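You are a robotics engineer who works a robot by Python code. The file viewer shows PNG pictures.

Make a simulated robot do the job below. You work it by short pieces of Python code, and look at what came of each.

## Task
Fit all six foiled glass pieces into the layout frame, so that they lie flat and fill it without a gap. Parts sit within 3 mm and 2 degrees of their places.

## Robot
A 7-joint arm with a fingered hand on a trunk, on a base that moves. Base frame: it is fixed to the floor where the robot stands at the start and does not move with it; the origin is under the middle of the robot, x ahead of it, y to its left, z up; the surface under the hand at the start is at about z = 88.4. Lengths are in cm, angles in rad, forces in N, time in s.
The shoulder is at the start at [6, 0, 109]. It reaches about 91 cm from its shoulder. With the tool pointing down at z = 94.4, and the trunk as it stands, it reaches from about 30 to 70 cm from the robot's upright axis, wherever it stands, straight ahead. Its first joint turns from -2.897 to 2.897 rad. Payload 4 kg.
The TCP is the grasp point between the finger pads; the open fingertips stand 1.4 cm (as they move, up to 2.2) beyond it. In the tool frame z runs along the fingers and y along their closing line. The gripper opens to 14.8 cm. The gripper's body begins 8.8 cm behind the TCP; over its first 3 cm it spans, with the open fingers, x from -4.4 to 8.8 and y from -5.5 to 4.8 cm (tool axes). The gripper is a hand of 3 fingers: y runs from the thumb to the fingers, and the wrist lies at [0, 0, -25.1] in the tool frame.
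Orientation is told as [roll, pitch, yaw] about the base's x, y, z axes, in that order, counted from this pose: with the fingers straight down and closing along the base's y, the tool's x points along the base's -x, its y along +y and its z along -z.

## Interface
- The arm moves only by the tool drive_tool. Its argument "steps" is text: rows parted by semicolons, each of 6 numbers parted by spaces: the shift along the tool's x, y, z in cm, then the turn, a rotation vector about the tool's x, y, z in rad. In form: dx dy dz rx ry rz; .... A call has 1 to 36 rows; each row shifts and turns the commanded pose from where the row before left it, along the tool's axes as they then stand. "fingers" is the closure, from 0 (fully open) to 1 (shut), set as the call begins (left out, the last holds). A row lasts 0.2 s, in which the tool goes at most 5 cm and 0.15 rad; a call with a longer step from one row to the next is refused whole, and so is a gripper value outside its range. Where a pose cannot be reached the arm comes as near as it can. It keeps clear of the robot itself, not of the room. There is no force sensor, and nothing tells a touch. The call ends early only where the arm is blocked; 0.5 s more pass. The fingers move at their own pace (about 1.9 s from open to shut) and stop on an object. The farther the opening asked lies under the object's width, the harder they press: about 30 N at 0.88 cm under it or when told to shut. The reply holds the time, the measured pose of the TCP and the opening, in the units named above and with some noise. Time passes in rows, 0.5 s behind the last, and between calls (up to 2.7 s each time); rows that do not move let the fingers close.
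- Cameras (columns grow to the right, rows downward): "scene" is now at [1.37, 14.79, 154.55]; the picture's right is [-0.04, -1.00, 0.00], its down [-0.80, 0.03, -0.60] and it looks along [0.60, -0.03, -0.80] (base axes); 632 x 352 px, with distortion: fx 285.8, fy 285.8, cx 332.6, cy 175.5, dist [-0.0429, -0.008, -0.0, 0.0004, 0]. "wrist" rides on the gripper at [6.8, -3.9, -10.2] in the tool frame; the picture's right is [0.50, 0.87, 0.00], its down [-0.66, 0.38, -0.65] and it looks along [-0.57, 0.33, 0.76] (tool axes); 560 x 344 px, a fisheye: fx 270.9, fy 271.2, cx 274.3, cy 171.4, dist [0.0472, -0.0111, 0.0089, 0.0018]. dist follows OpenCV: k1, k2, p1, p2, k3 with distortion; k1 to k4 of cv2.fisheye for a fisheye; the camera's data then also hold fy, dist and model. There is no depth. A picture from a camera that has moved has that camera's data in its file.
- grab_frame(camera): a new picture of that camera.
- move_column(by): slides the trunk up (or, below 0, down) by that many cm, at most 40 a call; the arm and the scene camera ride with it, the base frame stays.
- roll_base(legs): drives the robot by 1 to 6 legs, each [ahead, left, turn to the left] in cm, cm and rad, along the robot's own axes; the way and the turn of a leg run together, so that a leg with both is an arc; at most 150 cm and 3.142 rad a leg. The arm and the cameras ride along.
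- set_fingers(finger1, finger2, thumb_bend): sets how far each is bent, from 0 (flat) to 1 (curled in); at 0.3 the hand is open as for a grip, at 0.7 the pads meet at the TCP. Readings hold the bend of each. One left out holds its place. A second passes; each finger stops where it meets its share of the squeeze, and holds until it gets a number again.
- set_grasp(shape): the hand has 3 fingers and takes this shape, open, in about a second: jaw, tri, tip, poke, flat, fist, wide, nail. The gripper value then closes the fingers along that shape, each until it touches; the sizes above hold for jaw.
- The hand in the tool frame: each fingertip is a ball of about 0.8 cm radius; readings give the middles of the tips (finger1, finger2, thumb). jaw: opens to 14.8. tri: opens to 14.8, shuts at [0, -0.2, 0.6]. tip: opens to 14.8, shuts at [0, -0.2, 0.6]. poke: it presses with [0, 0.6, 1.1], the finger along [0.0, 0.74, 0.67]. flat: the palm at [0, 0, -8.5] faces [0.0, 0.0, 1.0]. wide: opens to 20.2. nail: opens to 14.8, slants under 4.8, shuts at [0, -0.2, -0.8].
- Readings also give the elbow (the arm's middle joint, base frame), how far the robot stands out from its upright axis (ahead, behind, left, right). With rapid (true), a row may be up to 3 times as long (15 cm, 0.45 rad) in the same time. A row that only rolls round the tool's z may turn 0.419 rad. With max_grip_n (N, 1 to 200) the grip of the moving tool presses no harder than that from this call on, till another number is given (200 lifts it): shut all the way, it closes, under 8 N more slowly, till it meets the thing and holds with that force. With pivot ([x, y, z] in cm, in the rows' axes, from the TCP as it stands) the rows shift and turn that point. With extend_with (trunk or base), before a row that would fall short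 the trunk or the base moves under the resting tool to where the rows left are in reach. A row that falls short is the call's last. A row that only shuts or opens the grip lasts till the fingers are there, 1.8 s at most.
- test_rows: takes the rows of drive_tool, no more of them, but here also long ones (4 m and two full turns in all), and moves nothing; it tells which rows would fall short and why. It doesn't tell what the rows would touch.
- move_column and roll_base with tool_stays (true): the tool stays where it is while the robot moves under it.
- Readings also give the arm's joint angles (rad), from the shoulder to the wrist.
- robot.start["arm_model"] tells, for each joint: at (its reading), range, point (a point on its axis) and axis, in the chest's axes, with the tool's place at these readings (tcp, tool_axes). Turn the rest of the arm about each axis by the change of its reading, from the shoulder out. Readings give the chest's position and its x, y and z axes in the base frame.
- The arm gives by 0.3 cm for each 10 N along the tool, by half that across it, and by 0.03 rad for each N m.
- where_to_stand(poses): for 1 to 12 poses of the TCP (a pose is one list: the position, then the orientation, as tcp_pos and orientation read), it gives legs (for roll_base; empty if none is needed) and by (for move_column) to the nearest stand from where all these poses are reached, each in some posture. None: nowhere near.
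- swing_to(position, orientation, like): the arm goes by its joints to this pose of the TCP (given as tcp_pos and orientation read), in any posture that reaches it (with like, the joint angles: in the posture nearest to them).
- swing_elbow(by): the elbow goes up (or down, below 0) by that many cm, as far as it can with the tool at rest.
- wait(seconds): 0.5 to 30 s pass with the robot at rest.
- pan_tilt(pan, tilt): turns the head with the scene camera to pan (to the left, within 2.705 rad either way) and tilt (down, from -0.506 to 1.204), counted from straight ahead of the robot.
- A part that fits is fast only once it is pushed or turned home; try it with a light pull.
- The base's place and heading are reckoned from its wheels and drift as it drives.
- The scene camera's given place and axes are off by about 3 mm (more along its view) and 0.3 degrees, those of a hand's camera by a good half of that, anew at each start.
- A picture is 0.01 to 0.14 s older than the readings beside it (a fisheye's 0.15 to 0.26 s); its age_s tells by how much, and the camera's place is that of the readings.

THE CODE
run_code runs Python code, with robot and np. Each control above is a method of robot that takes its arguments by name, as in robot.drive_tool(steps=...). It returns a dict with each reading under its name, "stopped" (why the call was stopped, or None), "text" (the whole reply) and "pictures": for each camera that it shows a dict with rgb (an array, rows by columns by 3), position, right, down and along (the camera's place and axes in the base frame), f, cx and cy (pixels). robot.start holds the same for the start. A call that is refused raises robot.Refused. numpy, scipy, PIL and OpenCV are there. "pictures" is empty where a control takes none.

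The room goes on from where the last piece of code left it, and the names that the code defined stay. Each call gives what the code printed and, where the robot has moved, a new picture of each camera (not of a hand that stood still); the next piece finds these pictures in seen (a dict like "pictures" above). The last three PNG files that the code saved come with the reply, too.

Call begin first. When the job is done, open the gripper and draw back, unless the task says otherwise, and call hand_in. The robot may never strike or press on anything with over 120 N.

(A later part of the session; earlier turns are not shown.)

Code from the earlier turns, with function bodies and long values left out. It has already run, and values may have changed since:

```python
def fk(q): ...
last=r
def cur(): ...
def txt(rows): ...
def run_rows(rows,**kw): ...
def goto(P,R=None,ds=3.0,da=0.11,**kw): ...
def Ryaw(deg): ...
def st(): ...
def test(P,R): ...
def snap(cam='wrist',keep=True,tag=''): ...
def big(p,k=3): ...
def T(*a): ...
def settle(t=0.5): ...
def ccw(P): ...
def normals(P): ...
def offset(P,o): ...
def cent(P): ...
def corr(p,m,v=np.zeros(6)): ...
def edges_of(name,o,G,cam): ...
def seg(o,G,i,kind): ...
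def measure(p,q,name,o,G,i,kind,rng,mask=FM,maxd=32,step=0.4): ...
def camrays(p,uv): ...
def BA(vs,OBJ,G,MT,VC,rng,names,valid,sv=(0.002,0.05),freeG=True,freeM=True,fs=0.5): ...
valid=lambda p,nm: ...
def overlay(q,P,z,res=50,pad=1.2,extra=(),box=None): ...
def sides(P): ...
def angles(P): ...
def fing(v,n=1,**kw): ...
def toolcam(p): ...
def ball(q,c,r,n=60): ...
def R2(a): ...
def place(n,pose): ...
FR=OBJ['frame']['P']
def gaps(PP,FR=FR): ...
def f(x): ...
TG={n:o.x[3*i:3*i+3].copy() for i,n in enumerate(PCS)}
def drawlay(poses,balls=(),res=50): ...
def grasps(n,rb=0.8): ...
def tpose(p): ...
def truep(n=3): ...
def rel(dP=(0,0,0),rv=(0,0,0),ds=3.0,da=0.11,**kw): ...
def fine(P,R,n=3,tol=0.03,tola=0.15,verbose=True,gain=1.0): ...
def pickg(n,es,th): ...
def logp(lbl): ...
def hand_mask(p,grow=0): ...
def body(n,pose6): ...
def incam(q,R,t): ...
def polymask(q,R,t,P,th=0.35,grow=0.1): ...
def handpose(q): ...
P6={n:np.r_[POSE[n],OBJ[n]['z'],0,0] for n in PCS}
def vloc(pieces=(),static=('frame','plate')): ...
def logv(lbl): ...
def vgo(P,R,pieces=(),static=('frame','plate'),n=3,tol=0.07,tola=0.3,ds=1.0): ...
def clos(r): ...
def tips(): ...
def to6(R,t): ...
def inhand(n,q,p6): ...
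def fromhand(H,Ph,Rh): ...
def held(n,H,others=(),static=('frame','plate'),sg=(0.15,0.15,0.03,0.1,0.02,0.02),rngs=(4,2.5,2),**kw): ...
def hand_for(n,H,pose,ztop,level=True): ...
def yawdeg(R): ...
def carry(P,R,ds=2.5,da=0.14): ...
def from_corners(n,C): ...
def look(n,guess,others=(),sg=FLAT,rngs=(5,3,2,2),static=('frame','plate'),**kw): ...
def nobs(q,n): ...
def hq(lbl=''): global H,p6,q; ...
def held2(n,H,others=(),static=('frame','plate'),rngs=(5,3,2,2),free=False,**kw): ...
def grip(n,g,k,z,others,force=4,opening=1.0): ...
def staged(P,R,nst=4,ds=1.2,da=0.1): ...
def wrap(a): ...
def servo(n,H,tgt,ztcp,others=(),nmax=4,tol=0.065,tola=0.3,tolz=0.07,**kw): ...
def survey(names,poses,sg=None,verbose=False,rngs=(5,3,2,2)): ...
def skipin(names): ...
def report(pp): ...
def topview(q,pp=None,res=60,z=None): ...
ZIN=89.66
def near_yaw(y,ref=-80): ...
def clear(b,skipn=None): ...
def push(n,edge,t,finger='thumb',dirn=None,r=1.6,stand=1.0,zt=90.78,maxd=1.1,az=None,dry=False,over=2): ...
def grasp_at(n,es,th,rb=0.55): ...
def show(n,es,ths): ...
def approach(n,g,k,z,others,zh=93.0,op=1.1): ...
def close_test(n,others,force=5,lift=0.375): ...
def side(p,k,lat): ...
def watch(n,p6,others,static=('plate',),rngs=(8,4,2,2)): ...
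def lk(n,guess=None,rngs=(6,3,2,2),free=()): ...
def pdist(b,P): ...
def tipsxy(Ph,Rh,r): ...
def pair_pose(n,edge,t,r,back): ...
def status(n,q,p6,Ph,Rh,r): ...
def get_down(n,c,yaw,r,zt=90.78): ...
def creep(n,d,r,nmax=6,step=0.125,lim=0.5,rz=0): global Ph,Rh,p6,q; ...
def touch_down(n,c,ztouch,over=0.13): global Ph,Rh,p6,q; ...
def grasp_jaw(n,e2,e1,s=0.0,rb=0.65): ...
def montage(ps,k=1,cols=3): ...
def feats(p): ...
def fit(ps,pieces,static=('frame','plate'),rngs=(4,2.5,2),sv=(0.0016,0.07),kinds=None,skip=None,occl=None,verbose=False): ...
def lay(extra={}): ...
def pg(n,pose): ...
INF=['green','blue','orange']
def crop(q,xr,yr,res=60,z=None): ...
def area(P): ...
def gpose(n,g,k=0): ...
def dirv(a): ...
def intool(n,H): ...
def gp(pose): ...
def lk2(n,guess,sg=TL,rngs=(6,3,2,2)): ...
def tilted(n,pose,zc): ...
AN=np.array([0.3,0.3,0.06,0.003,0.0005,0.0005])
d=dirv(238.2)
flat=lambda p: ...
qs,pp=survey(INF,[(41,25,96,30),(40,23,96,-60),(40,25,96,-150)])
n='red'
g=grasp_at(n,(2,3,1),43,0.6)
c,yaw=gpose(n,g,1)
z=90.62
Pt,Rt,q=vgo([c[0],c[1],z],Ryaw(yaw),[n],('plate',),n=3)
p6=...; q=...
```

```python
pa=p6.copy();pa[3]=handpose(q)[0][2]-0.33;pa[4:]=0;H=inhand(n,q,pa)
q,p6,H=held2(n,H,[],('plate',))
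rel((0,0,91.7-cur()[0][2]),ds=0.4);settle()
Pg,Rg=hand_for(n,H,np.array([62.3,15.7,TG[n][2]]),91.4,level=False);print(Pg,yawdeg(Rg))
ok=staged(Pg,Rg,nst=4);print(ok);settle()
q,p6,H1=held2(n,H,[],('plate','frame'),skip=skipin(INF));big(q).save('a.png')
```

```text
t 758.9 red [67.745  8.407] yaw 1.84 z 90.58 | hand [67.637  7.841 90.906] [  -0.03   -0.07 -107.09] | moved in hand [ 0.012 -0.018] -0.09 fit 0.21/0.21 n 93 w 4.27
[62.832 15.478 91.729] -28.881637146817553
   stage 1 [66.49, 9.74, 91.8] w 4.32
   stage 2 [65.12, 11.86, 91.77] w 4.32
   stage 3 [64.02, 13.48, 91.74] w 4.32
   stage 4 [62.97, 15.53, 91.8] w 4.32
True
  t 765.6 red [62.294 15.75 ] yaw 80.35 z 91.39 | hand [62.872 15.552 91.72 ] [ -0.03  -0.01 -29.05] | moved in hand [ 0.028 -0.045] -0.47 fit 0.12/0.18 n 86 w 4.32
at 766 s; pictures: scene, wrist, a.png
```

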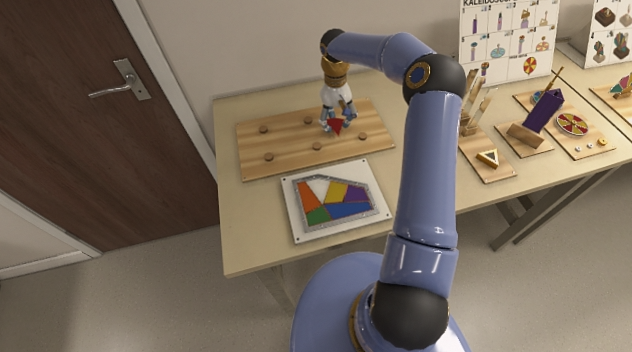

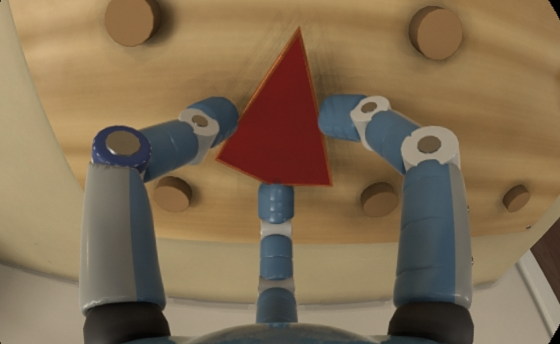

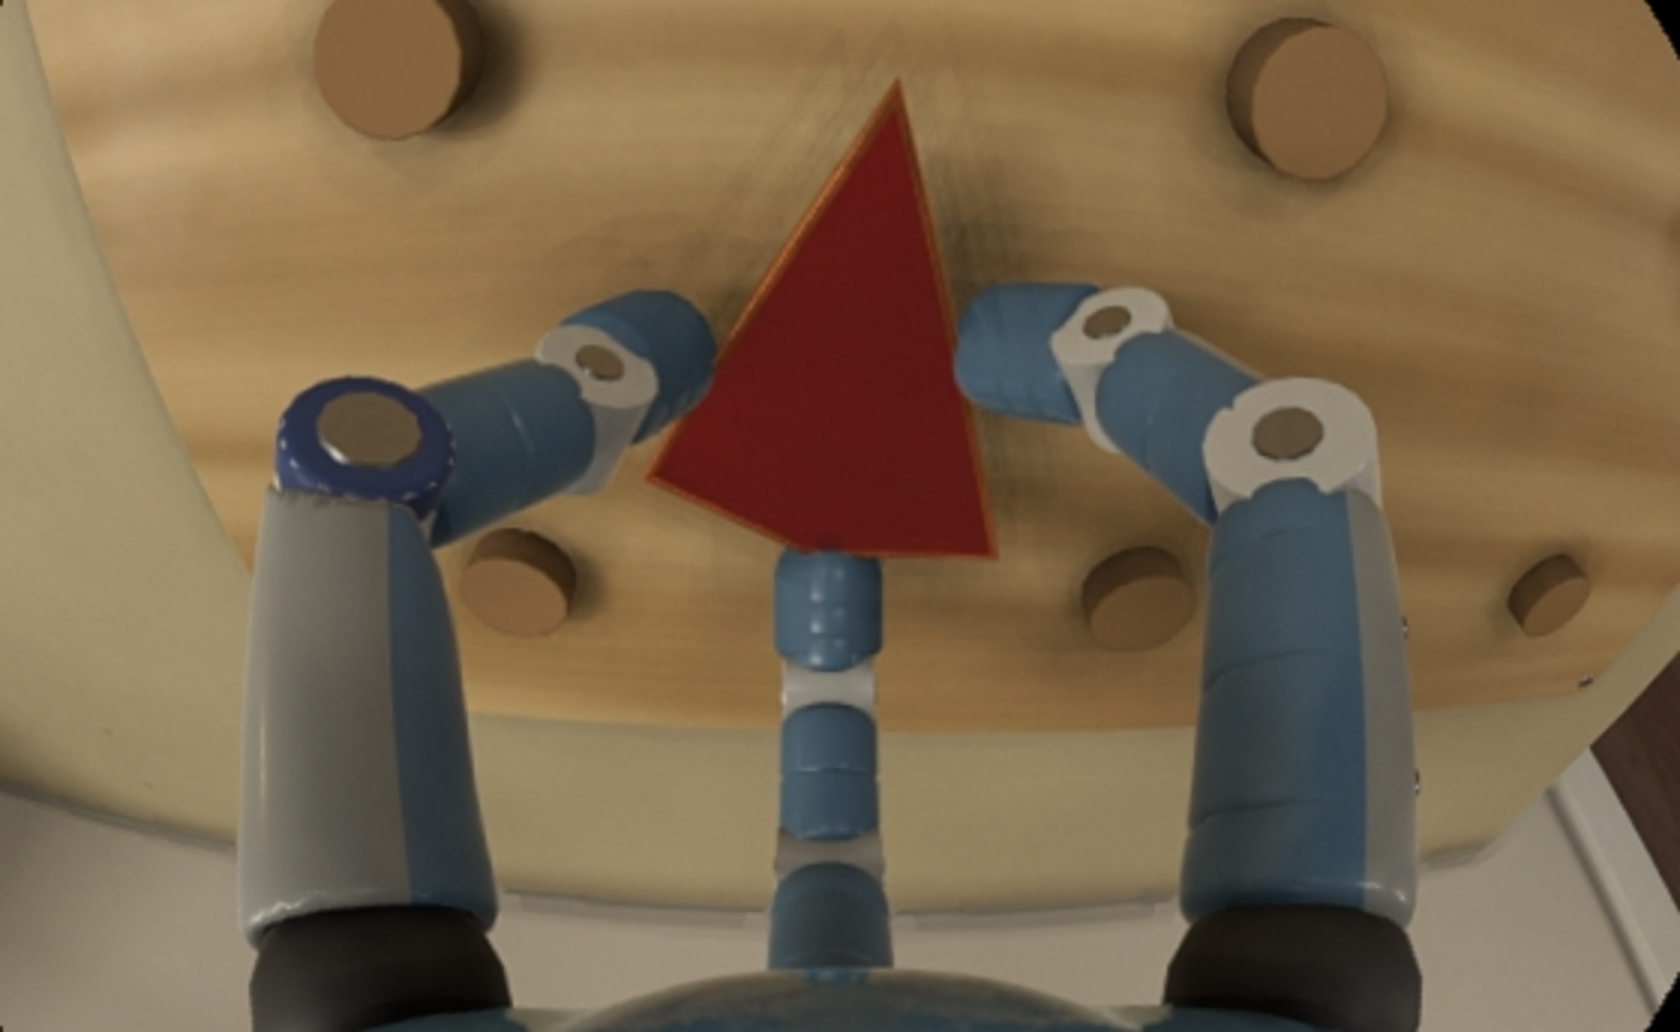

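```python
Ph=handpose(q)[0];rel((0,0,90.7-Ph[2]),ds=0.4);settle();q,p6,H1=held2(n,H,[],('plate',))
Ph=handpose(q)[0];rel((0,0,90.41-Ph[2]),ds=0.15);settle();q,p6,H1=held2(n,H,[],('plate',));prel=p6.copy()
fing(clos(4.1),2);settle();tips()
q,p6=look(n,np.r_[prel[:3],89.32,0,0],[],static=('plate',));print(nobs(q,n),'release err',p6[:2]-prel[:2],np.degrees(p6[2]-prel[2]));P6[n]=p6.copy()
big(q).save('a.png');overlay(q,place(n,p6[:3]),p6[3],res=70).save('b.png')
```

```text
t 766.9 red [62.368 15.751] yaw 80.33 z 90.40 | hand [62.945 15.55  90.731] [ -0.09   0.01 -29.08] | moved in hand [ 0.028 -0.041] -0.48 fit 0.14/0.19 n 90 w 4.32
  t 768.5 red [62.305 15.774] yaw 80.31 z 90.13 | hand [62.882 15.573 90.458] [ -0.07   0.04 -29.1 ] | moved in hand [ 0.029 -0.042] -0.48 fit 0.11/0.17 n 89 w 4.32
w 6.35 bend [0.52, 0.52, 0.53] r [4.003 4.087 4.11 ] z [0.69 0.52 0.62]
  look red [62.349 15.77 ] yaw 81.39 z 89.32 tilt [ 0. -0.] | hand [62.878 15.572 90.486] -29.10 fit 0.21
{(0, 'in'): 10, (0, 'top'): 11, (1, 'in'): 10, (1, 'top'): 11, (2, 'in'): 29, (2, 'top'): 32, (3, 'in'): 22, (3, 'bot'): 28} release err [ 0.044 -0.004] 1.084182812895904
at 771 s; pictures: scene, wrist, a.png, b.png
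```

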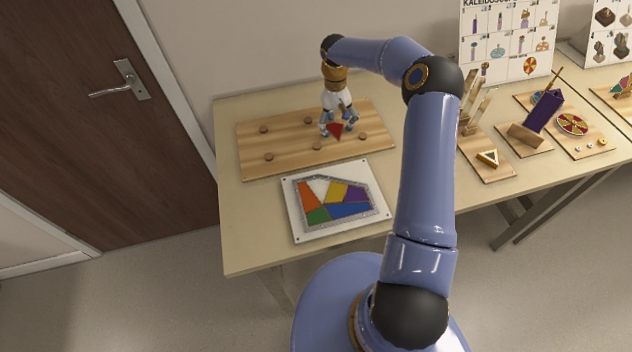

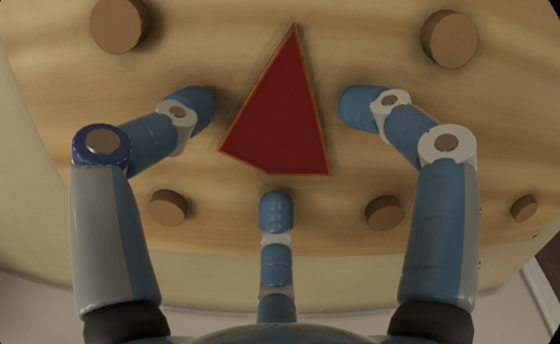

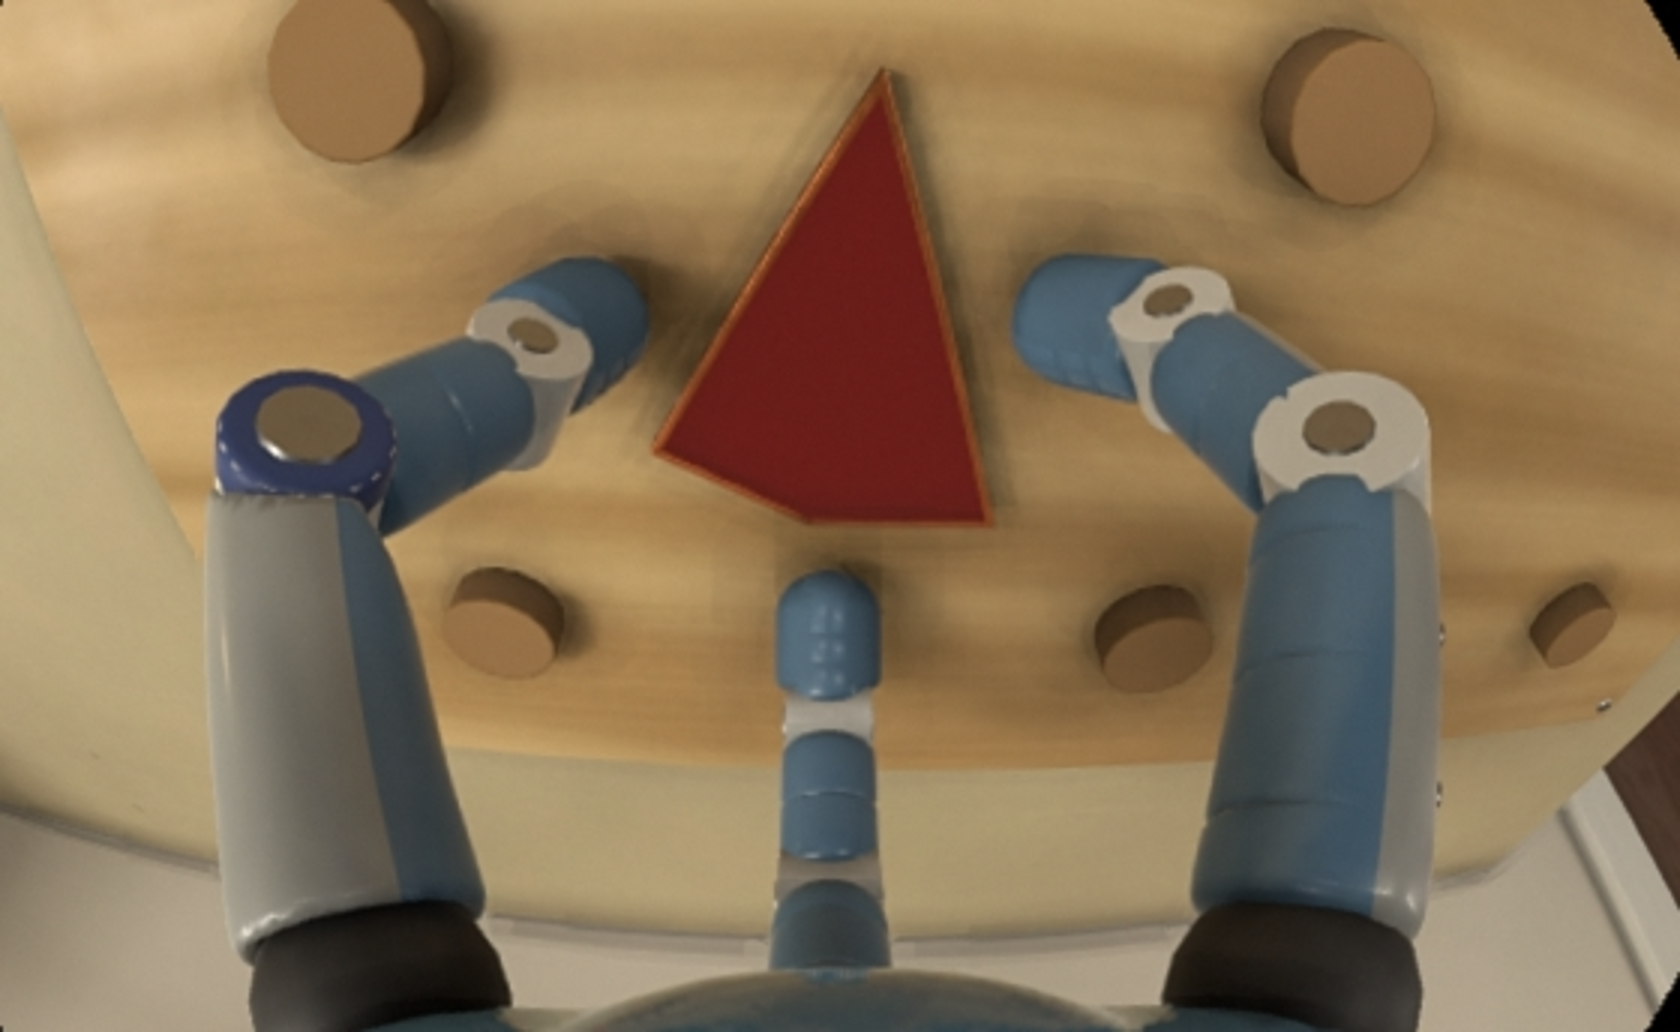

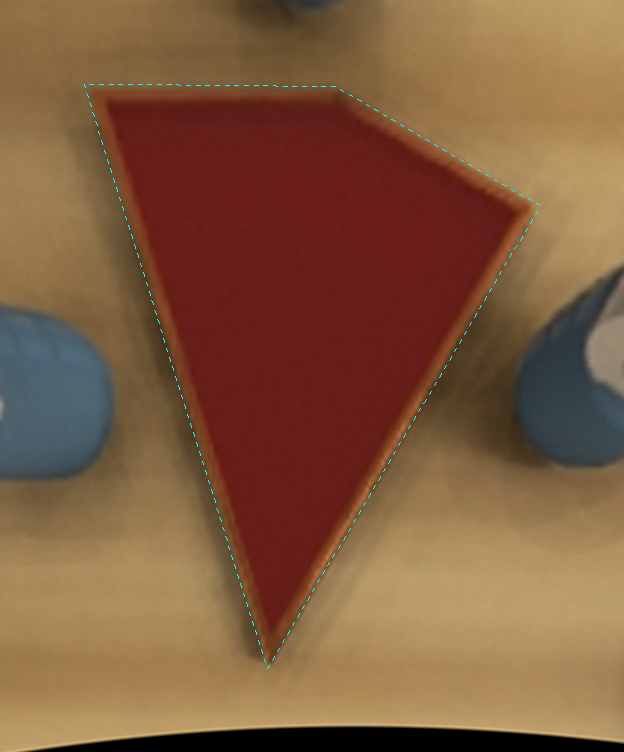

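```python
g=grasp_at(n,(2,3,1),43,0.3);c,yaw=gpose(n,g,1);print(c,yaw,g)
Pt,Rt,q=vgo([c[0],c[1],90.40],Ryaw(yaw),[n],('plate',),n=3,ds=0.2);print(cur()[0]);tips()
q,p6=watch(n,P6[n],[])
fing(1.0,1,max_grip_n=4);settle();tips()
q,p6=look(n,P6[n],[],static=('plate',));dep=handpose(q)[0][2]-89.32;print('depth',dep)
rel((0,0,0.45),ds=0.15);settle();g0=p6.copy();g0[3]+=0.35
q,p6=watch(n,g0,[]);settle(3);q,p6=watch(n,p6,[]);big(q).save('a.png')
```

```text
[62.93  15.618] -25.606581570614026 {'th': 43, 'es': (2, 3, 1), 'c': array([-0.064, -0.597]), 'r': np.float64(2.7620573596963096), 'dev': array([16.992,  4.939,  4.992]), 't': array([4.146, 5.603, 0.574]), 'rest': array([4.607, 2.072, 3.018]), 'bc': array([0.456, 0.357, 0.188])}
  err [ 0.05   0.043 -0.085] [ 0.045 -0.064  3.498] fit 0.18
  err [0.016 0.038 0.103] [ 0.007  0.01  -0.376] fit 0.22
  err [-0.022 -0.019 -0.087] [-0.017 -0.024  0.176] fit 0.20
  err [-0.054 -0.028  0.087] [ 0.086 -0.05   0.2  ] fit 0.19
[63.02 15.62 90.37]
w 6.48 bend [0.52, 0.52, 0.53] r [4.06  3.979 4.11 ] z [0.48 0.45 0.62]
  t 774.2 red [62.415 15.733] yaw 81.4 z 89.25 tilt [-0.5 -1. ] hand z 90.32 depth at tips [1.12 0.99 1.07] r [4.06 3.98 4.11] fit 0.18 n 154
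w 3.61 bend [0.6, 0.6, 0.62] r [2.671 2.671 2.16 ] z [0.52 0.47 0.51]
  look red [62.411 15.932] yaw 83.14 z 89.32 tilt [ 0. -0.] | hand [62.964 15.645 90.456] -25.75 fit 0.24
depth 1.1364412749987736
  t 778.0 red [62.396 15.92 ] yaw 85.6 z 89.73 tilt [-0.1 -1.4] hand z 90.92 depth at tips [1.21 1.11 1.19] r [2.65 2.67 2.16] fit 0.11 n 69
  t 781.0 red [62.387 15.918] yaw 85.6 z 89.74 tilt [-0.1 -1.5] hand z 90.91 depth at tips [1.2  1.09 1.18] r [2.65 2.67 2.16] fit 0.08 n 64
at 781 s; pictures: scene, wrist, a.png
```

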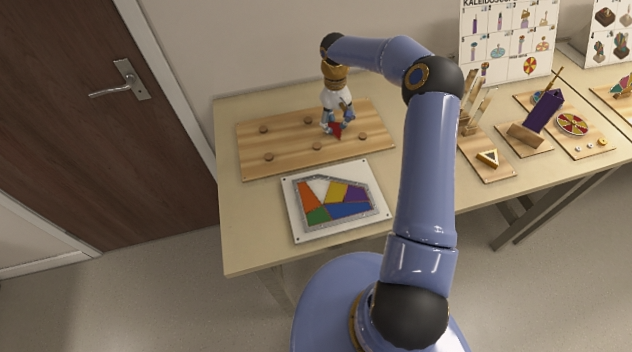

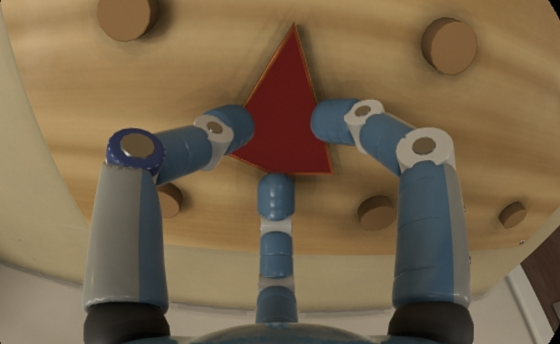

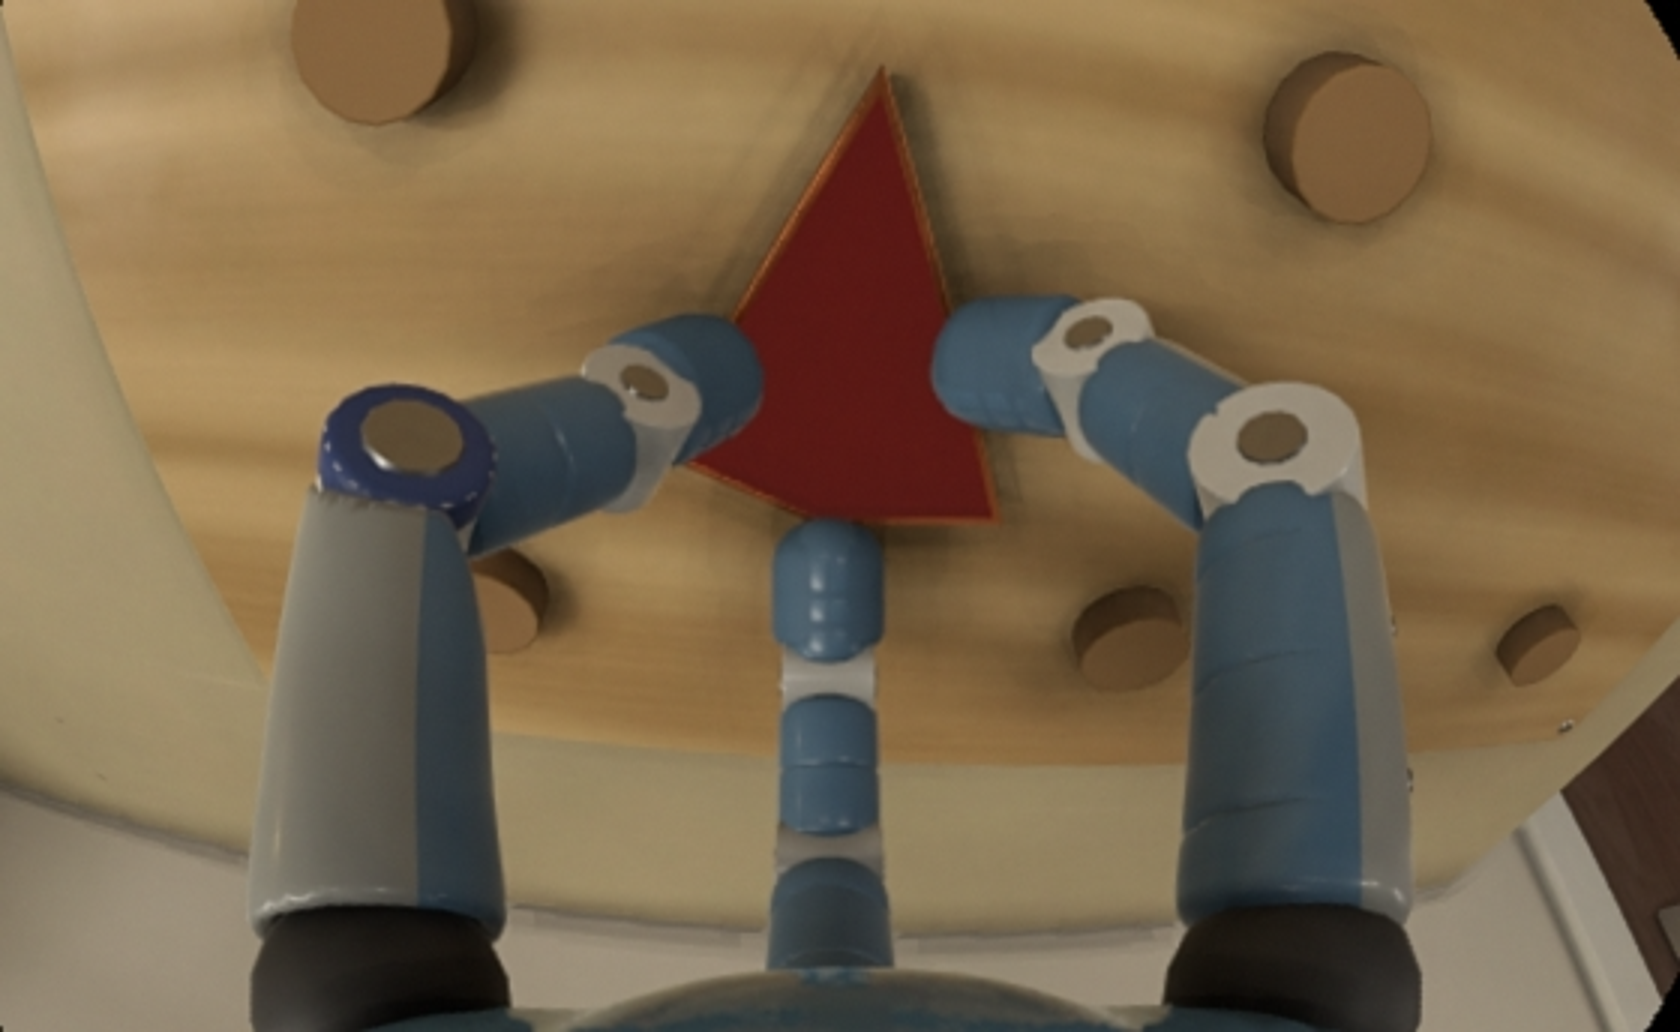

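```python
def anchor(n,q,p6,dep):
    pa=p6.copy();pa[3]=handpose(q)[0][2]-dep;pa[4:]=0;H=inhand(n,q,pa)
    return held2(n,H,[],('plate',))
q,p6,H=anchor(n,q,p6,1.16);prel=p6.copy();Pr,Rr=handpose(q);print(intool(n,H).round(2),last['fingertips'])
fing(clos(3.5),2);settle();tips()
q,p6=look(n,np.r_[prel[:3],89.32,0,0],[],static=('plate',));P2,R2_=handpose(q)
print(nobs(q,n),'release err',(p6[:2]-prel[:2])-(P2-Pr)[:2],np.degrees(p6[2]-prel[2])-(yawdeg(R2_)-yawdeg(Rr)));P6[n]=p6.copy()
big(q).save('a.png')
```

```text
t 781.0 red [62.413 15.914] yaw 85.55 z 89.74 | hand [63.036 15.7   90.901] [ -0.02  -0.1  -25.81] | moved in hand [-0.026  0.009] 0.04 fit 0.19/0.27 n 78 w 3.56
[[-2.21 -2.39  1.16]
 [-2.22  0.99  1.16]
 [-0.46  4.12  1.16]
 [ 5.47 -2.32  1.15]] [[2.32, 1.29, 0.43], [-2.36, 1.25, 0.47], [0.0, -2.16, 0.51]]
w 5.4 bend [0.55, 0.55, 0.55] r [3.458 3.5   3.48 ] z [0.6  0.65 0.6 ]
  look red [62.517 15.845] yaw 86.41 z 89.32 tilt [-0. -0.] | hand [63.032 15.703 90.866] -25.81 fit 0.23
{(0, 'in'): 9, (0, 'top'): 11, (1, 'in'): 9, (1, 'top'): 11, (2, 'in'): 26, (2, 'bot'): 24, (3, 'in'): 16, (3, 'bot'): 19} release err [ 0.109 -0.072] 0.8554942889801097
at 783 s; pictures: scene, wrist, a.png
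```

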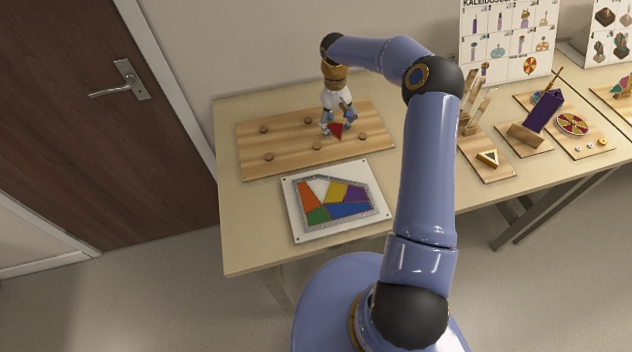

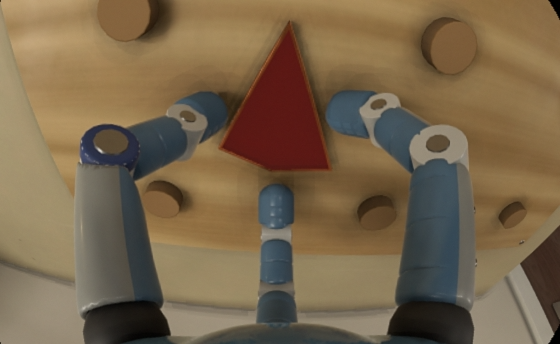

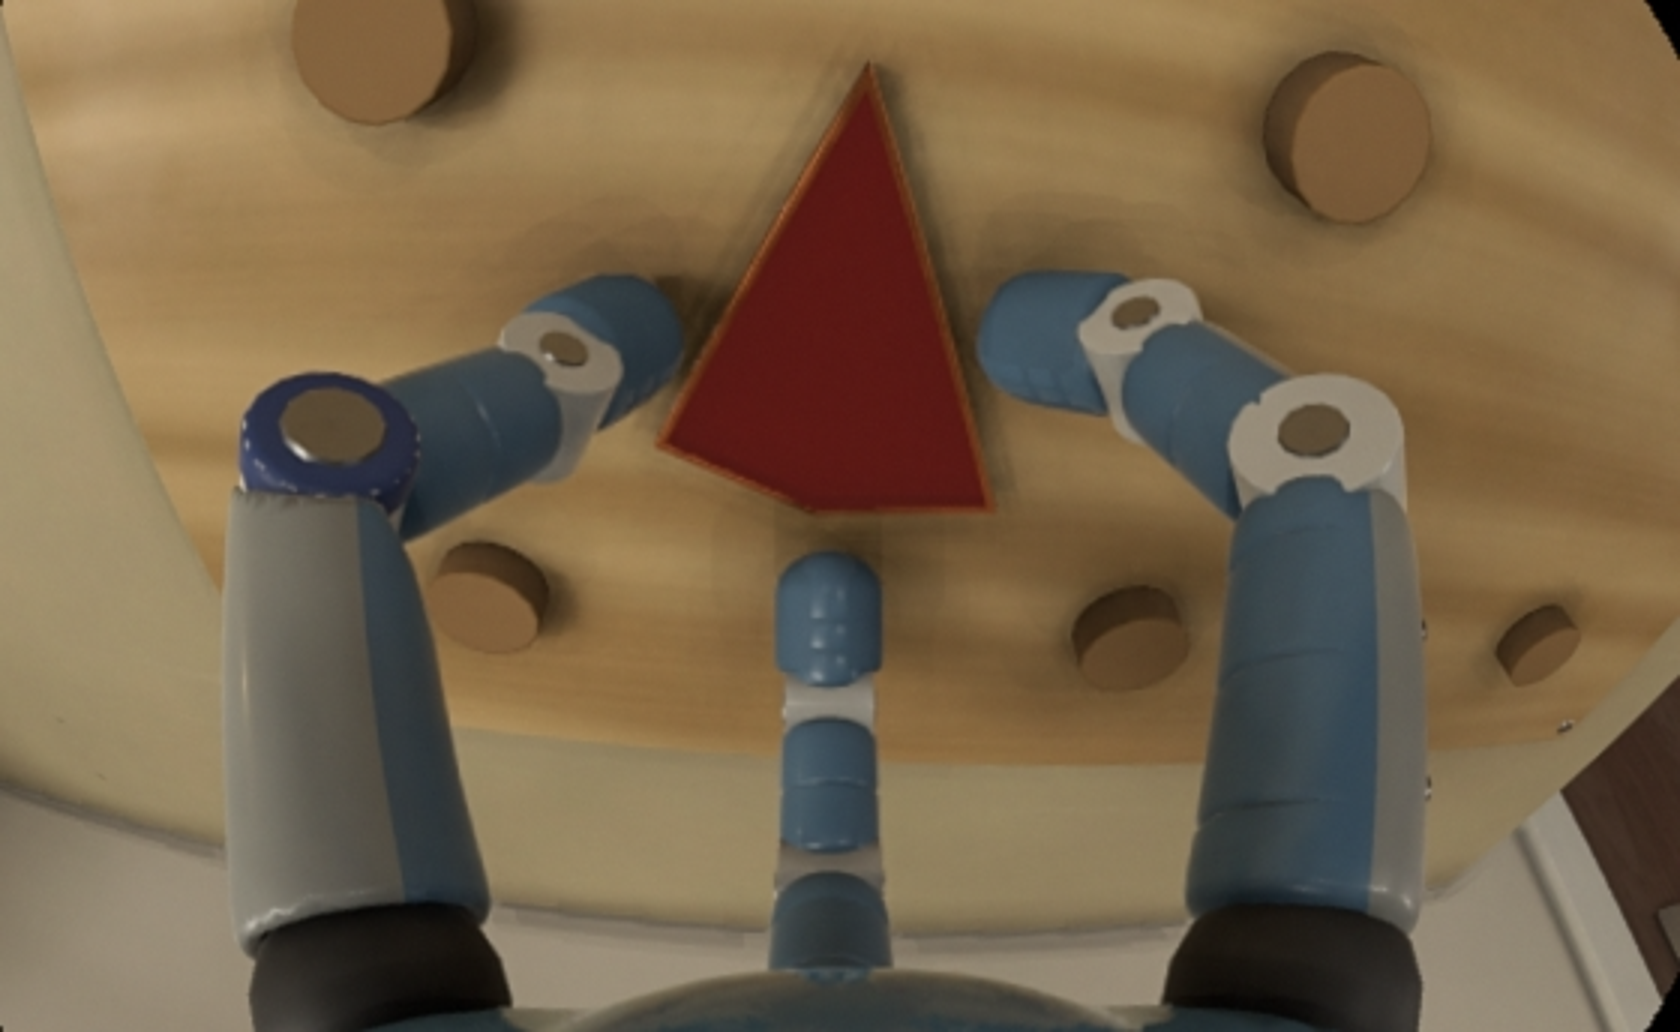

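```python
def lowgrip(th=41):
    g=grasp_at(n,(2,3,1),th,0.3);c,yaw=gpose(n,g,1);c=c-dirv(yaw+90)*0.1
    fing(clos(3.9),2)
    Pt,Rt,q=vgo([c[0],c[1],90.42],Ryaw(yaw),[n],('plate',),n=3,ds=0.2,tol=0.075);tips()
    fing(1.0,1,max_grip_n=4);settle();tips()
    q,p6=look(n,P6[n],[],static=('plate',));dep=handpose(q)[0][2]-89.32;print('depth',dep)
    rel((0,0,0.42),ds=0.15);settle();g0=p6.copy();g0[3]+=0.35
    q,p6=watch(n,g0,[]);settle(2);q,p6=watch(n,p6,[])
    q,p6,H=anchor(n,q,p6,dep+0.02);print(intool(n,H).round(2).tolist(),last['fingertips'])
    return q,p6,H
def letdown(q,p6):
    prel=p6.copy();Pr,Rr=handpose(q)
    fing(clos(3.5),2);settle()
    q,p6=look(n,np.r_[prel[:3],89.32,0,0],[],static=('plate',));P2,R2_=handpose(q)
    print('RELEASE err',(p6[:2]-prel[:2])-(P2-Pr)[:2],np.degrees(p6[2]-prel[2])-(yawdeg(R2_)-yawdeg(Rr)),'from',prel[3]-89.32);P6[n]=p6.copy()
    return q,p6
q,p6,H=lowgrip();big(q).save('a.png')
q,p6=letdown(q,p6)
```

```text
err [ 0.055 -0.056 -0.446] [0.046 0.064 3.226] fit 0.18
  err [ 0.047  0.029 -0.002] [ 0.075 -0.098 -0.145] fit 0.15
w 6.17 bend [0.53, 0.54, 0.53] r [3.85 3.87 3.98] z [0.6  0.59 0.55]
w 3.67 bend [0.61, 0.61, 0.61] r [2.499 2.559 2.29 ] z [0.48 0.56 0.53]
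  look red [62.223 15.633] yaw 84.46 z 89.32 tilt [-0. -0.] | hand [63.069 15.494 90.375] -22.39 fit 0.58
depth 1.0554986411802076
  t 788.8 red [62.303 15.445] yaw 89.2 z 89.57 tilt [-0.1  0.5] hand z 90.70 depth at tips [1.13 1.15 1.12] r [2.46 2.5  2.45] fit 0.34 n 82
  t 790.8 red [62.318 15.442] yaw 89.2 z 89.53 tilt [-0.1  0.2] hand z 90.69 depth at tips [1.16 1.17 1.15] r [2.46 2.5  2.45] fit 0.32 n 82
  t 790.8 red [62.24 15.41] yaw 89.24 z 89.62 | hand [62.986 15.531 90.694] [ -0.     0.07 -22.45] | moved in hand [ 0.062 -0.061] -0.04 fit 0.20/0.15 n 67 w 3.62
[[-2.24, -2.7, 1.07], [-2.23, 0.69, 1.07], [-0.45, 3.81, 1.07], [5.44, -2.66, 1.08]] [[2.15, 1.19, 0.5], [-2.24, 1.1, 0.49], [0.0, -2.45, 0.54]]
  look red [62.265 15.367] yaw 89.54 z 89.32 tilt [ 0. -0.] | hand [62.983 15.53  90.704] -22.45 fit 0.19
RELEASE err [ 0.028 -0.042] 0.3038980390812 from 0.2989135194593757
at 793 s; pictures: scene, wrist, a.png
```

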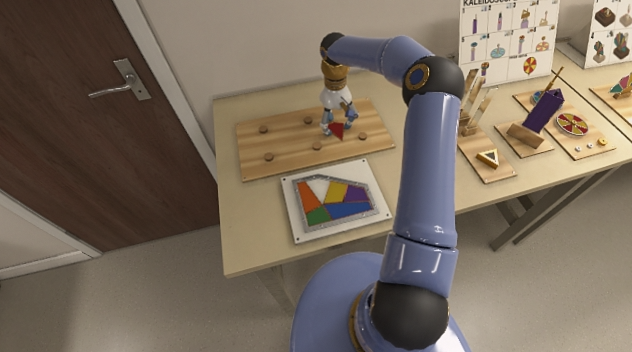

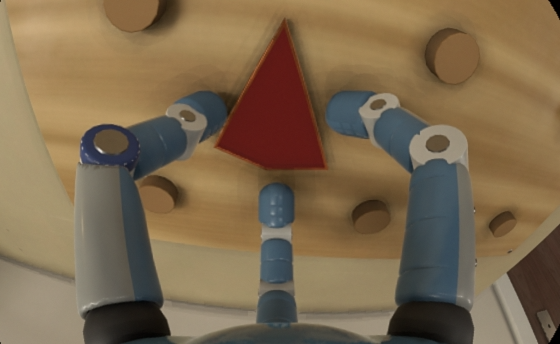

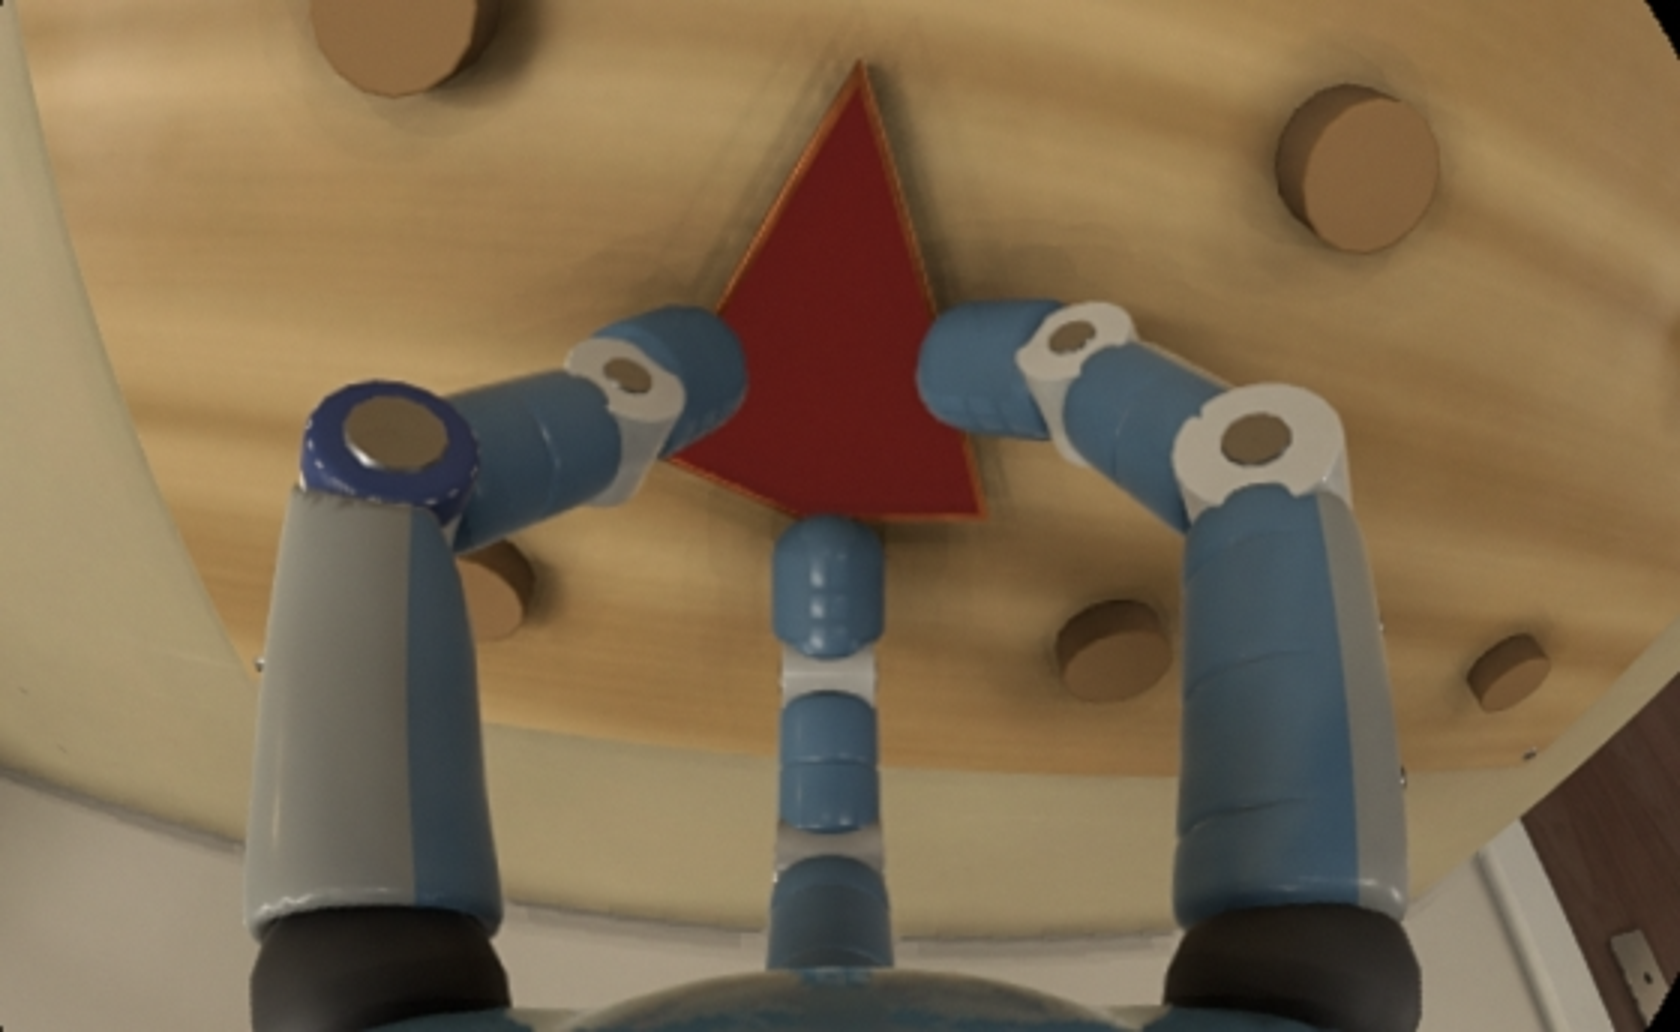

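```python
def room_red(pose):
    Pn=place('red',pose);nf=normals(FR);out=[]
    out+= [(FR[2]-Pn[i])@nf[2] for i in (0,1)]+[(FR[3]-Pn[i])@nf[3] for i in (1,2)]
    Po=place('orange',P6['orange'][:3]);out+=[(Pn[i]-Po[0])@normals(Po)[0]+0.08 for i in (2,3)]
    Py=place('yellow',P6['yellow'][:3]);out+=[(Pn[i]-Py[3])@normals(Py)[3]+0.08 for i in (3,0)]
    return np.array(out)
from scipy.optimize import minimize
o=minimize(lambda x: np.log(np.exp(-60*room_red(TG['red']+x*[1,1,0.2])).sum())/60,np.zeros(3),method='Nelder-Mead',options=dict(xatol=1e-4,fatol=1e-6,initial_simplex=np.r_[np.zeros((1,3)),np.eye(3)*0.05]))
best=TG['red']+o.x*[1,1,0.2];print('best off',(best-TG['red'])[:2],np.degrees(best[2]-TG['red'][2]),room_red(best).round(2),room_red(TG['red']).round(2))
q,p6,H=lowgrip();big(q).save('a.png')
```

```text
best off [-0.052  0.004] -0.2576127552253878 [0.18 0.17 0.2  0.15 0.16 0.15 0.14 0.19] [0.12 0.13 0.15 0.11 0.16 0.19 0.15 0.22]
  err [-0.124 -0.319 -0.285] [-0.014 -0.076  3.002] fit 0.36
  err [-0.026  0.035  0.008] [ 0.029 -0.078  0.073] fit 0.23
w 6.16 bend [0.53, 0.53, 0.53] r [3.849 3.833 3.95 ] z [0.62 0.57 0.57]
w 3.38 bend [0.6, 0.61, 0.62] r [2.663 2.507 2.261] z [0.54 0.57 0.52]
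  look red [62.295 15.223] yaw 91.01 z 89.32 tilt [ 0. -0.] | hand [62.998 15.184 90.501] -19.62 fit 0.21
depth 1.1809861002046773
  t 798.7 red [62.033 15.306] yaw 91.0 z 89.69 tilt [-1.1 -2.2] hand z 90.91 depth at tips [1.29 1.1  1.17] r [2.53 2.36 2.26] fit 0.55 n 77
  t 800.7 red [62.014 15.319] yaw 91.1 z 89.65 tilt [-1.3 -4.1] hand z 90.91 depth at tips [1.37 1.04 1.2 ] r [2.53 2.36 2.26] fit 0.34 n 74
  t 800.7 red [62.067 15.305] yaw 91.11 z 89.69 | hand [62.84  15.289 90.892] [ -0.01   0.08 -19.55] | moved in hand [-0.058  0.004] 0.03 fit 0.60/0.57 n 82 w 3.37
[[-2.1, -2.6, 1.2], [-2.16, 0.79, 1.2], [-0.44, 3.94, 1.2], [5.57, -2.42, 1.21]] [[2.17, 1.3, 0.61], [-2.05, 1.17, 0.63], [-0.1, -2.26, 0.61]]
at 801 s; pictures: scene, wrist, a.png
```

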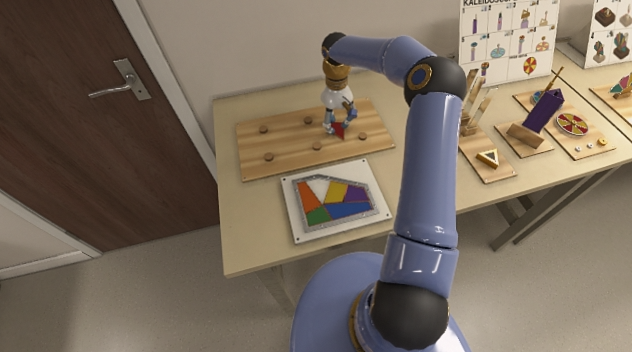

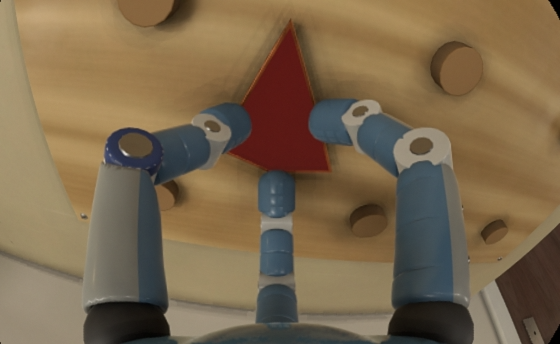

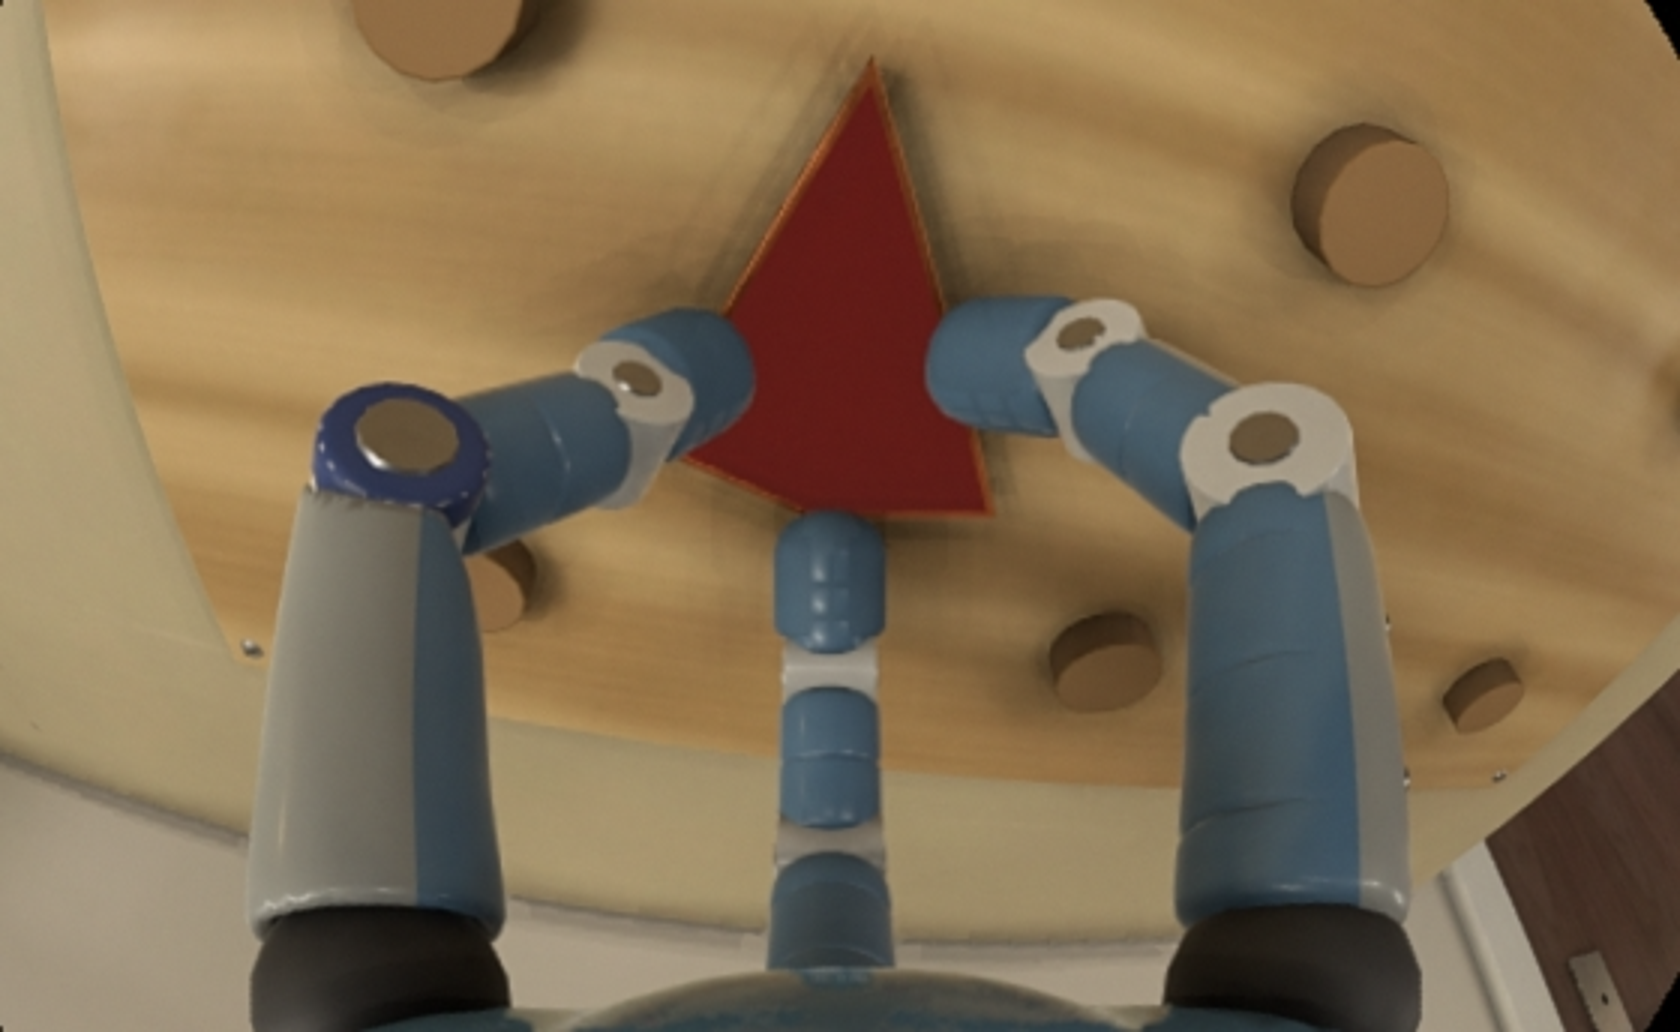

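```python
q,pt=watch(n,p6,[]);q,pt=watch(n,pt,[])
rel((0,0,-0.3),ds=0.15);settle()
fing(clos(3.9),2);settle()
q,p6=look(n,np.r_[p6[:3],89.32,0,0],[],static=('plate',));print(nobs(q,n));P6[n]=p6.copy()
def lowgrip(th=39,z=90.36):
    g=grasp_at(n,(2,3,1),th,0.3);c,yaw=gpose(n,g,1);c=c-dirv(yaw+90)*0.03
    Pt,Rt,q=vgo([c[0],c[1],z],Ryaw(yaw),[n],('plate',),n=4,ds=0.2,tol=0.06);tips()
    fing(1.0,1,max_grip_n=4);settle();tips()
    q,p6=look(n,P6[n],[],static=('plate',),rngs=(8,5,3,2,2));dep=handpose(q)[0][2]-89.32;print('depth',dep)
    rel((0,0,0.42),ds=0.15);settle();g0=p6.copy();g0[3]+=0.35
    q,p6=watch(n,g0,[]);settle(2);q,p6=watch(n,p6,[])
    q,p6,H=anchor(n,q,p6,dep+0.02);print(intool(n,H).round(2).tolist(),last['fingertips'])
    return q,p6,H
q,p6,H=lowgrip();big(q).save('a.png')
```

```text
t 800.7 red [62.028 15.309] yaw 91.1 z 89.70 tilt [-1.  -2.2] hand z 90.91 depth at tips [1.28 1.1  1.17] r [2.53 2.36 2.26] fit 0.54 n 81
  t 800.7 red [62.01  15.322] yaw 91.3 z 89.65 tilt [-1.2 -4.3] hand z 90.91 depth at tips [1.36 1.03 1.2 ] r [2.53 2.36 2.26] fit 0.36 n 74
  look red [62.179 15.106] yaw 92.54 z 89.32 tilt [ 0. -0.] | hand [62.915 15.175 90.621] -19.55 fit 0.19
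{(0, 'in'): 10, (0, 'top'): 11, (1, 'in'): 10, (1, 'top'): 11, (2, 'in'): 23, (2, 'bot'): 32, (3, 'in'): 22, (3, 'bot'): 23}
  err [-0.128 -0.158 -0.262] [ 0.031 -0.037  1.087] fit 0.18
  err [-0.076 -0.005  0.063] [-0.016 -0.024  0.023] fit 0.23
  err [ 0.096 -0.041 -0.064] [ 0.067 -0.043  0.039] fit 0.20
  err [-0.038  0.033  0.013] [-0.089 -0.079  0.116] fit 0.21
w 6.16 bend [0.53, 0.53, 0.53] r [3.869 3.921 3.88 ] z [0.56 0.63 0.57]
w 3.81 bend [0.61, 0.62, 0.6] r [2.401 2.457 2.49 ] z [0.49 0.53 0.48]
  look red [62.07  14.978] yaw 93.47 z 89.32 tilt [-0. -0.] | hand [62.845 15.135 90.467] -18.47 fit 0.44
depth 1.1466394621855471
  t 811.1 red [61.863 14.834] yaw 92.9 z 89.60 tilt [-0.8 -1.5] hand z 90.75 depth at tips [1.19 1.07 1.12] r [2.4  2.43 2.49] fit 0.35 n 77
  t 813.1 red [61.87  14.839] yaw 92.9 z 89.54 tilt [-0.9 -2.8] hand z 90.75 depth at tips [1.28 1.06 1.18] r [2.4  2.43 2.49] fit 0.43 n 79
  t 813.1 red [61.931 14.81 ] yaw 93.31 z 89.56 | hand [62.693 15.09  90.727] [ -0.03   0.   -18.44] | moved in hand [-0.069 -0.009] -0.38 fit 0.51/0.32 n 77 w 3.76
[[-2.25, -2.8, 1.17], [-2.24, 0.58, 1.17], [-0.46, 3.7, 1.16], [5.43, -2.78, 1.17]] [[2.08, 1.2, 0.49], [-2.16, 1.12, 0.43], [-0.03, -2.49, 0.48]]
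at 813 s; pictures: scene, wrist, a.png
```

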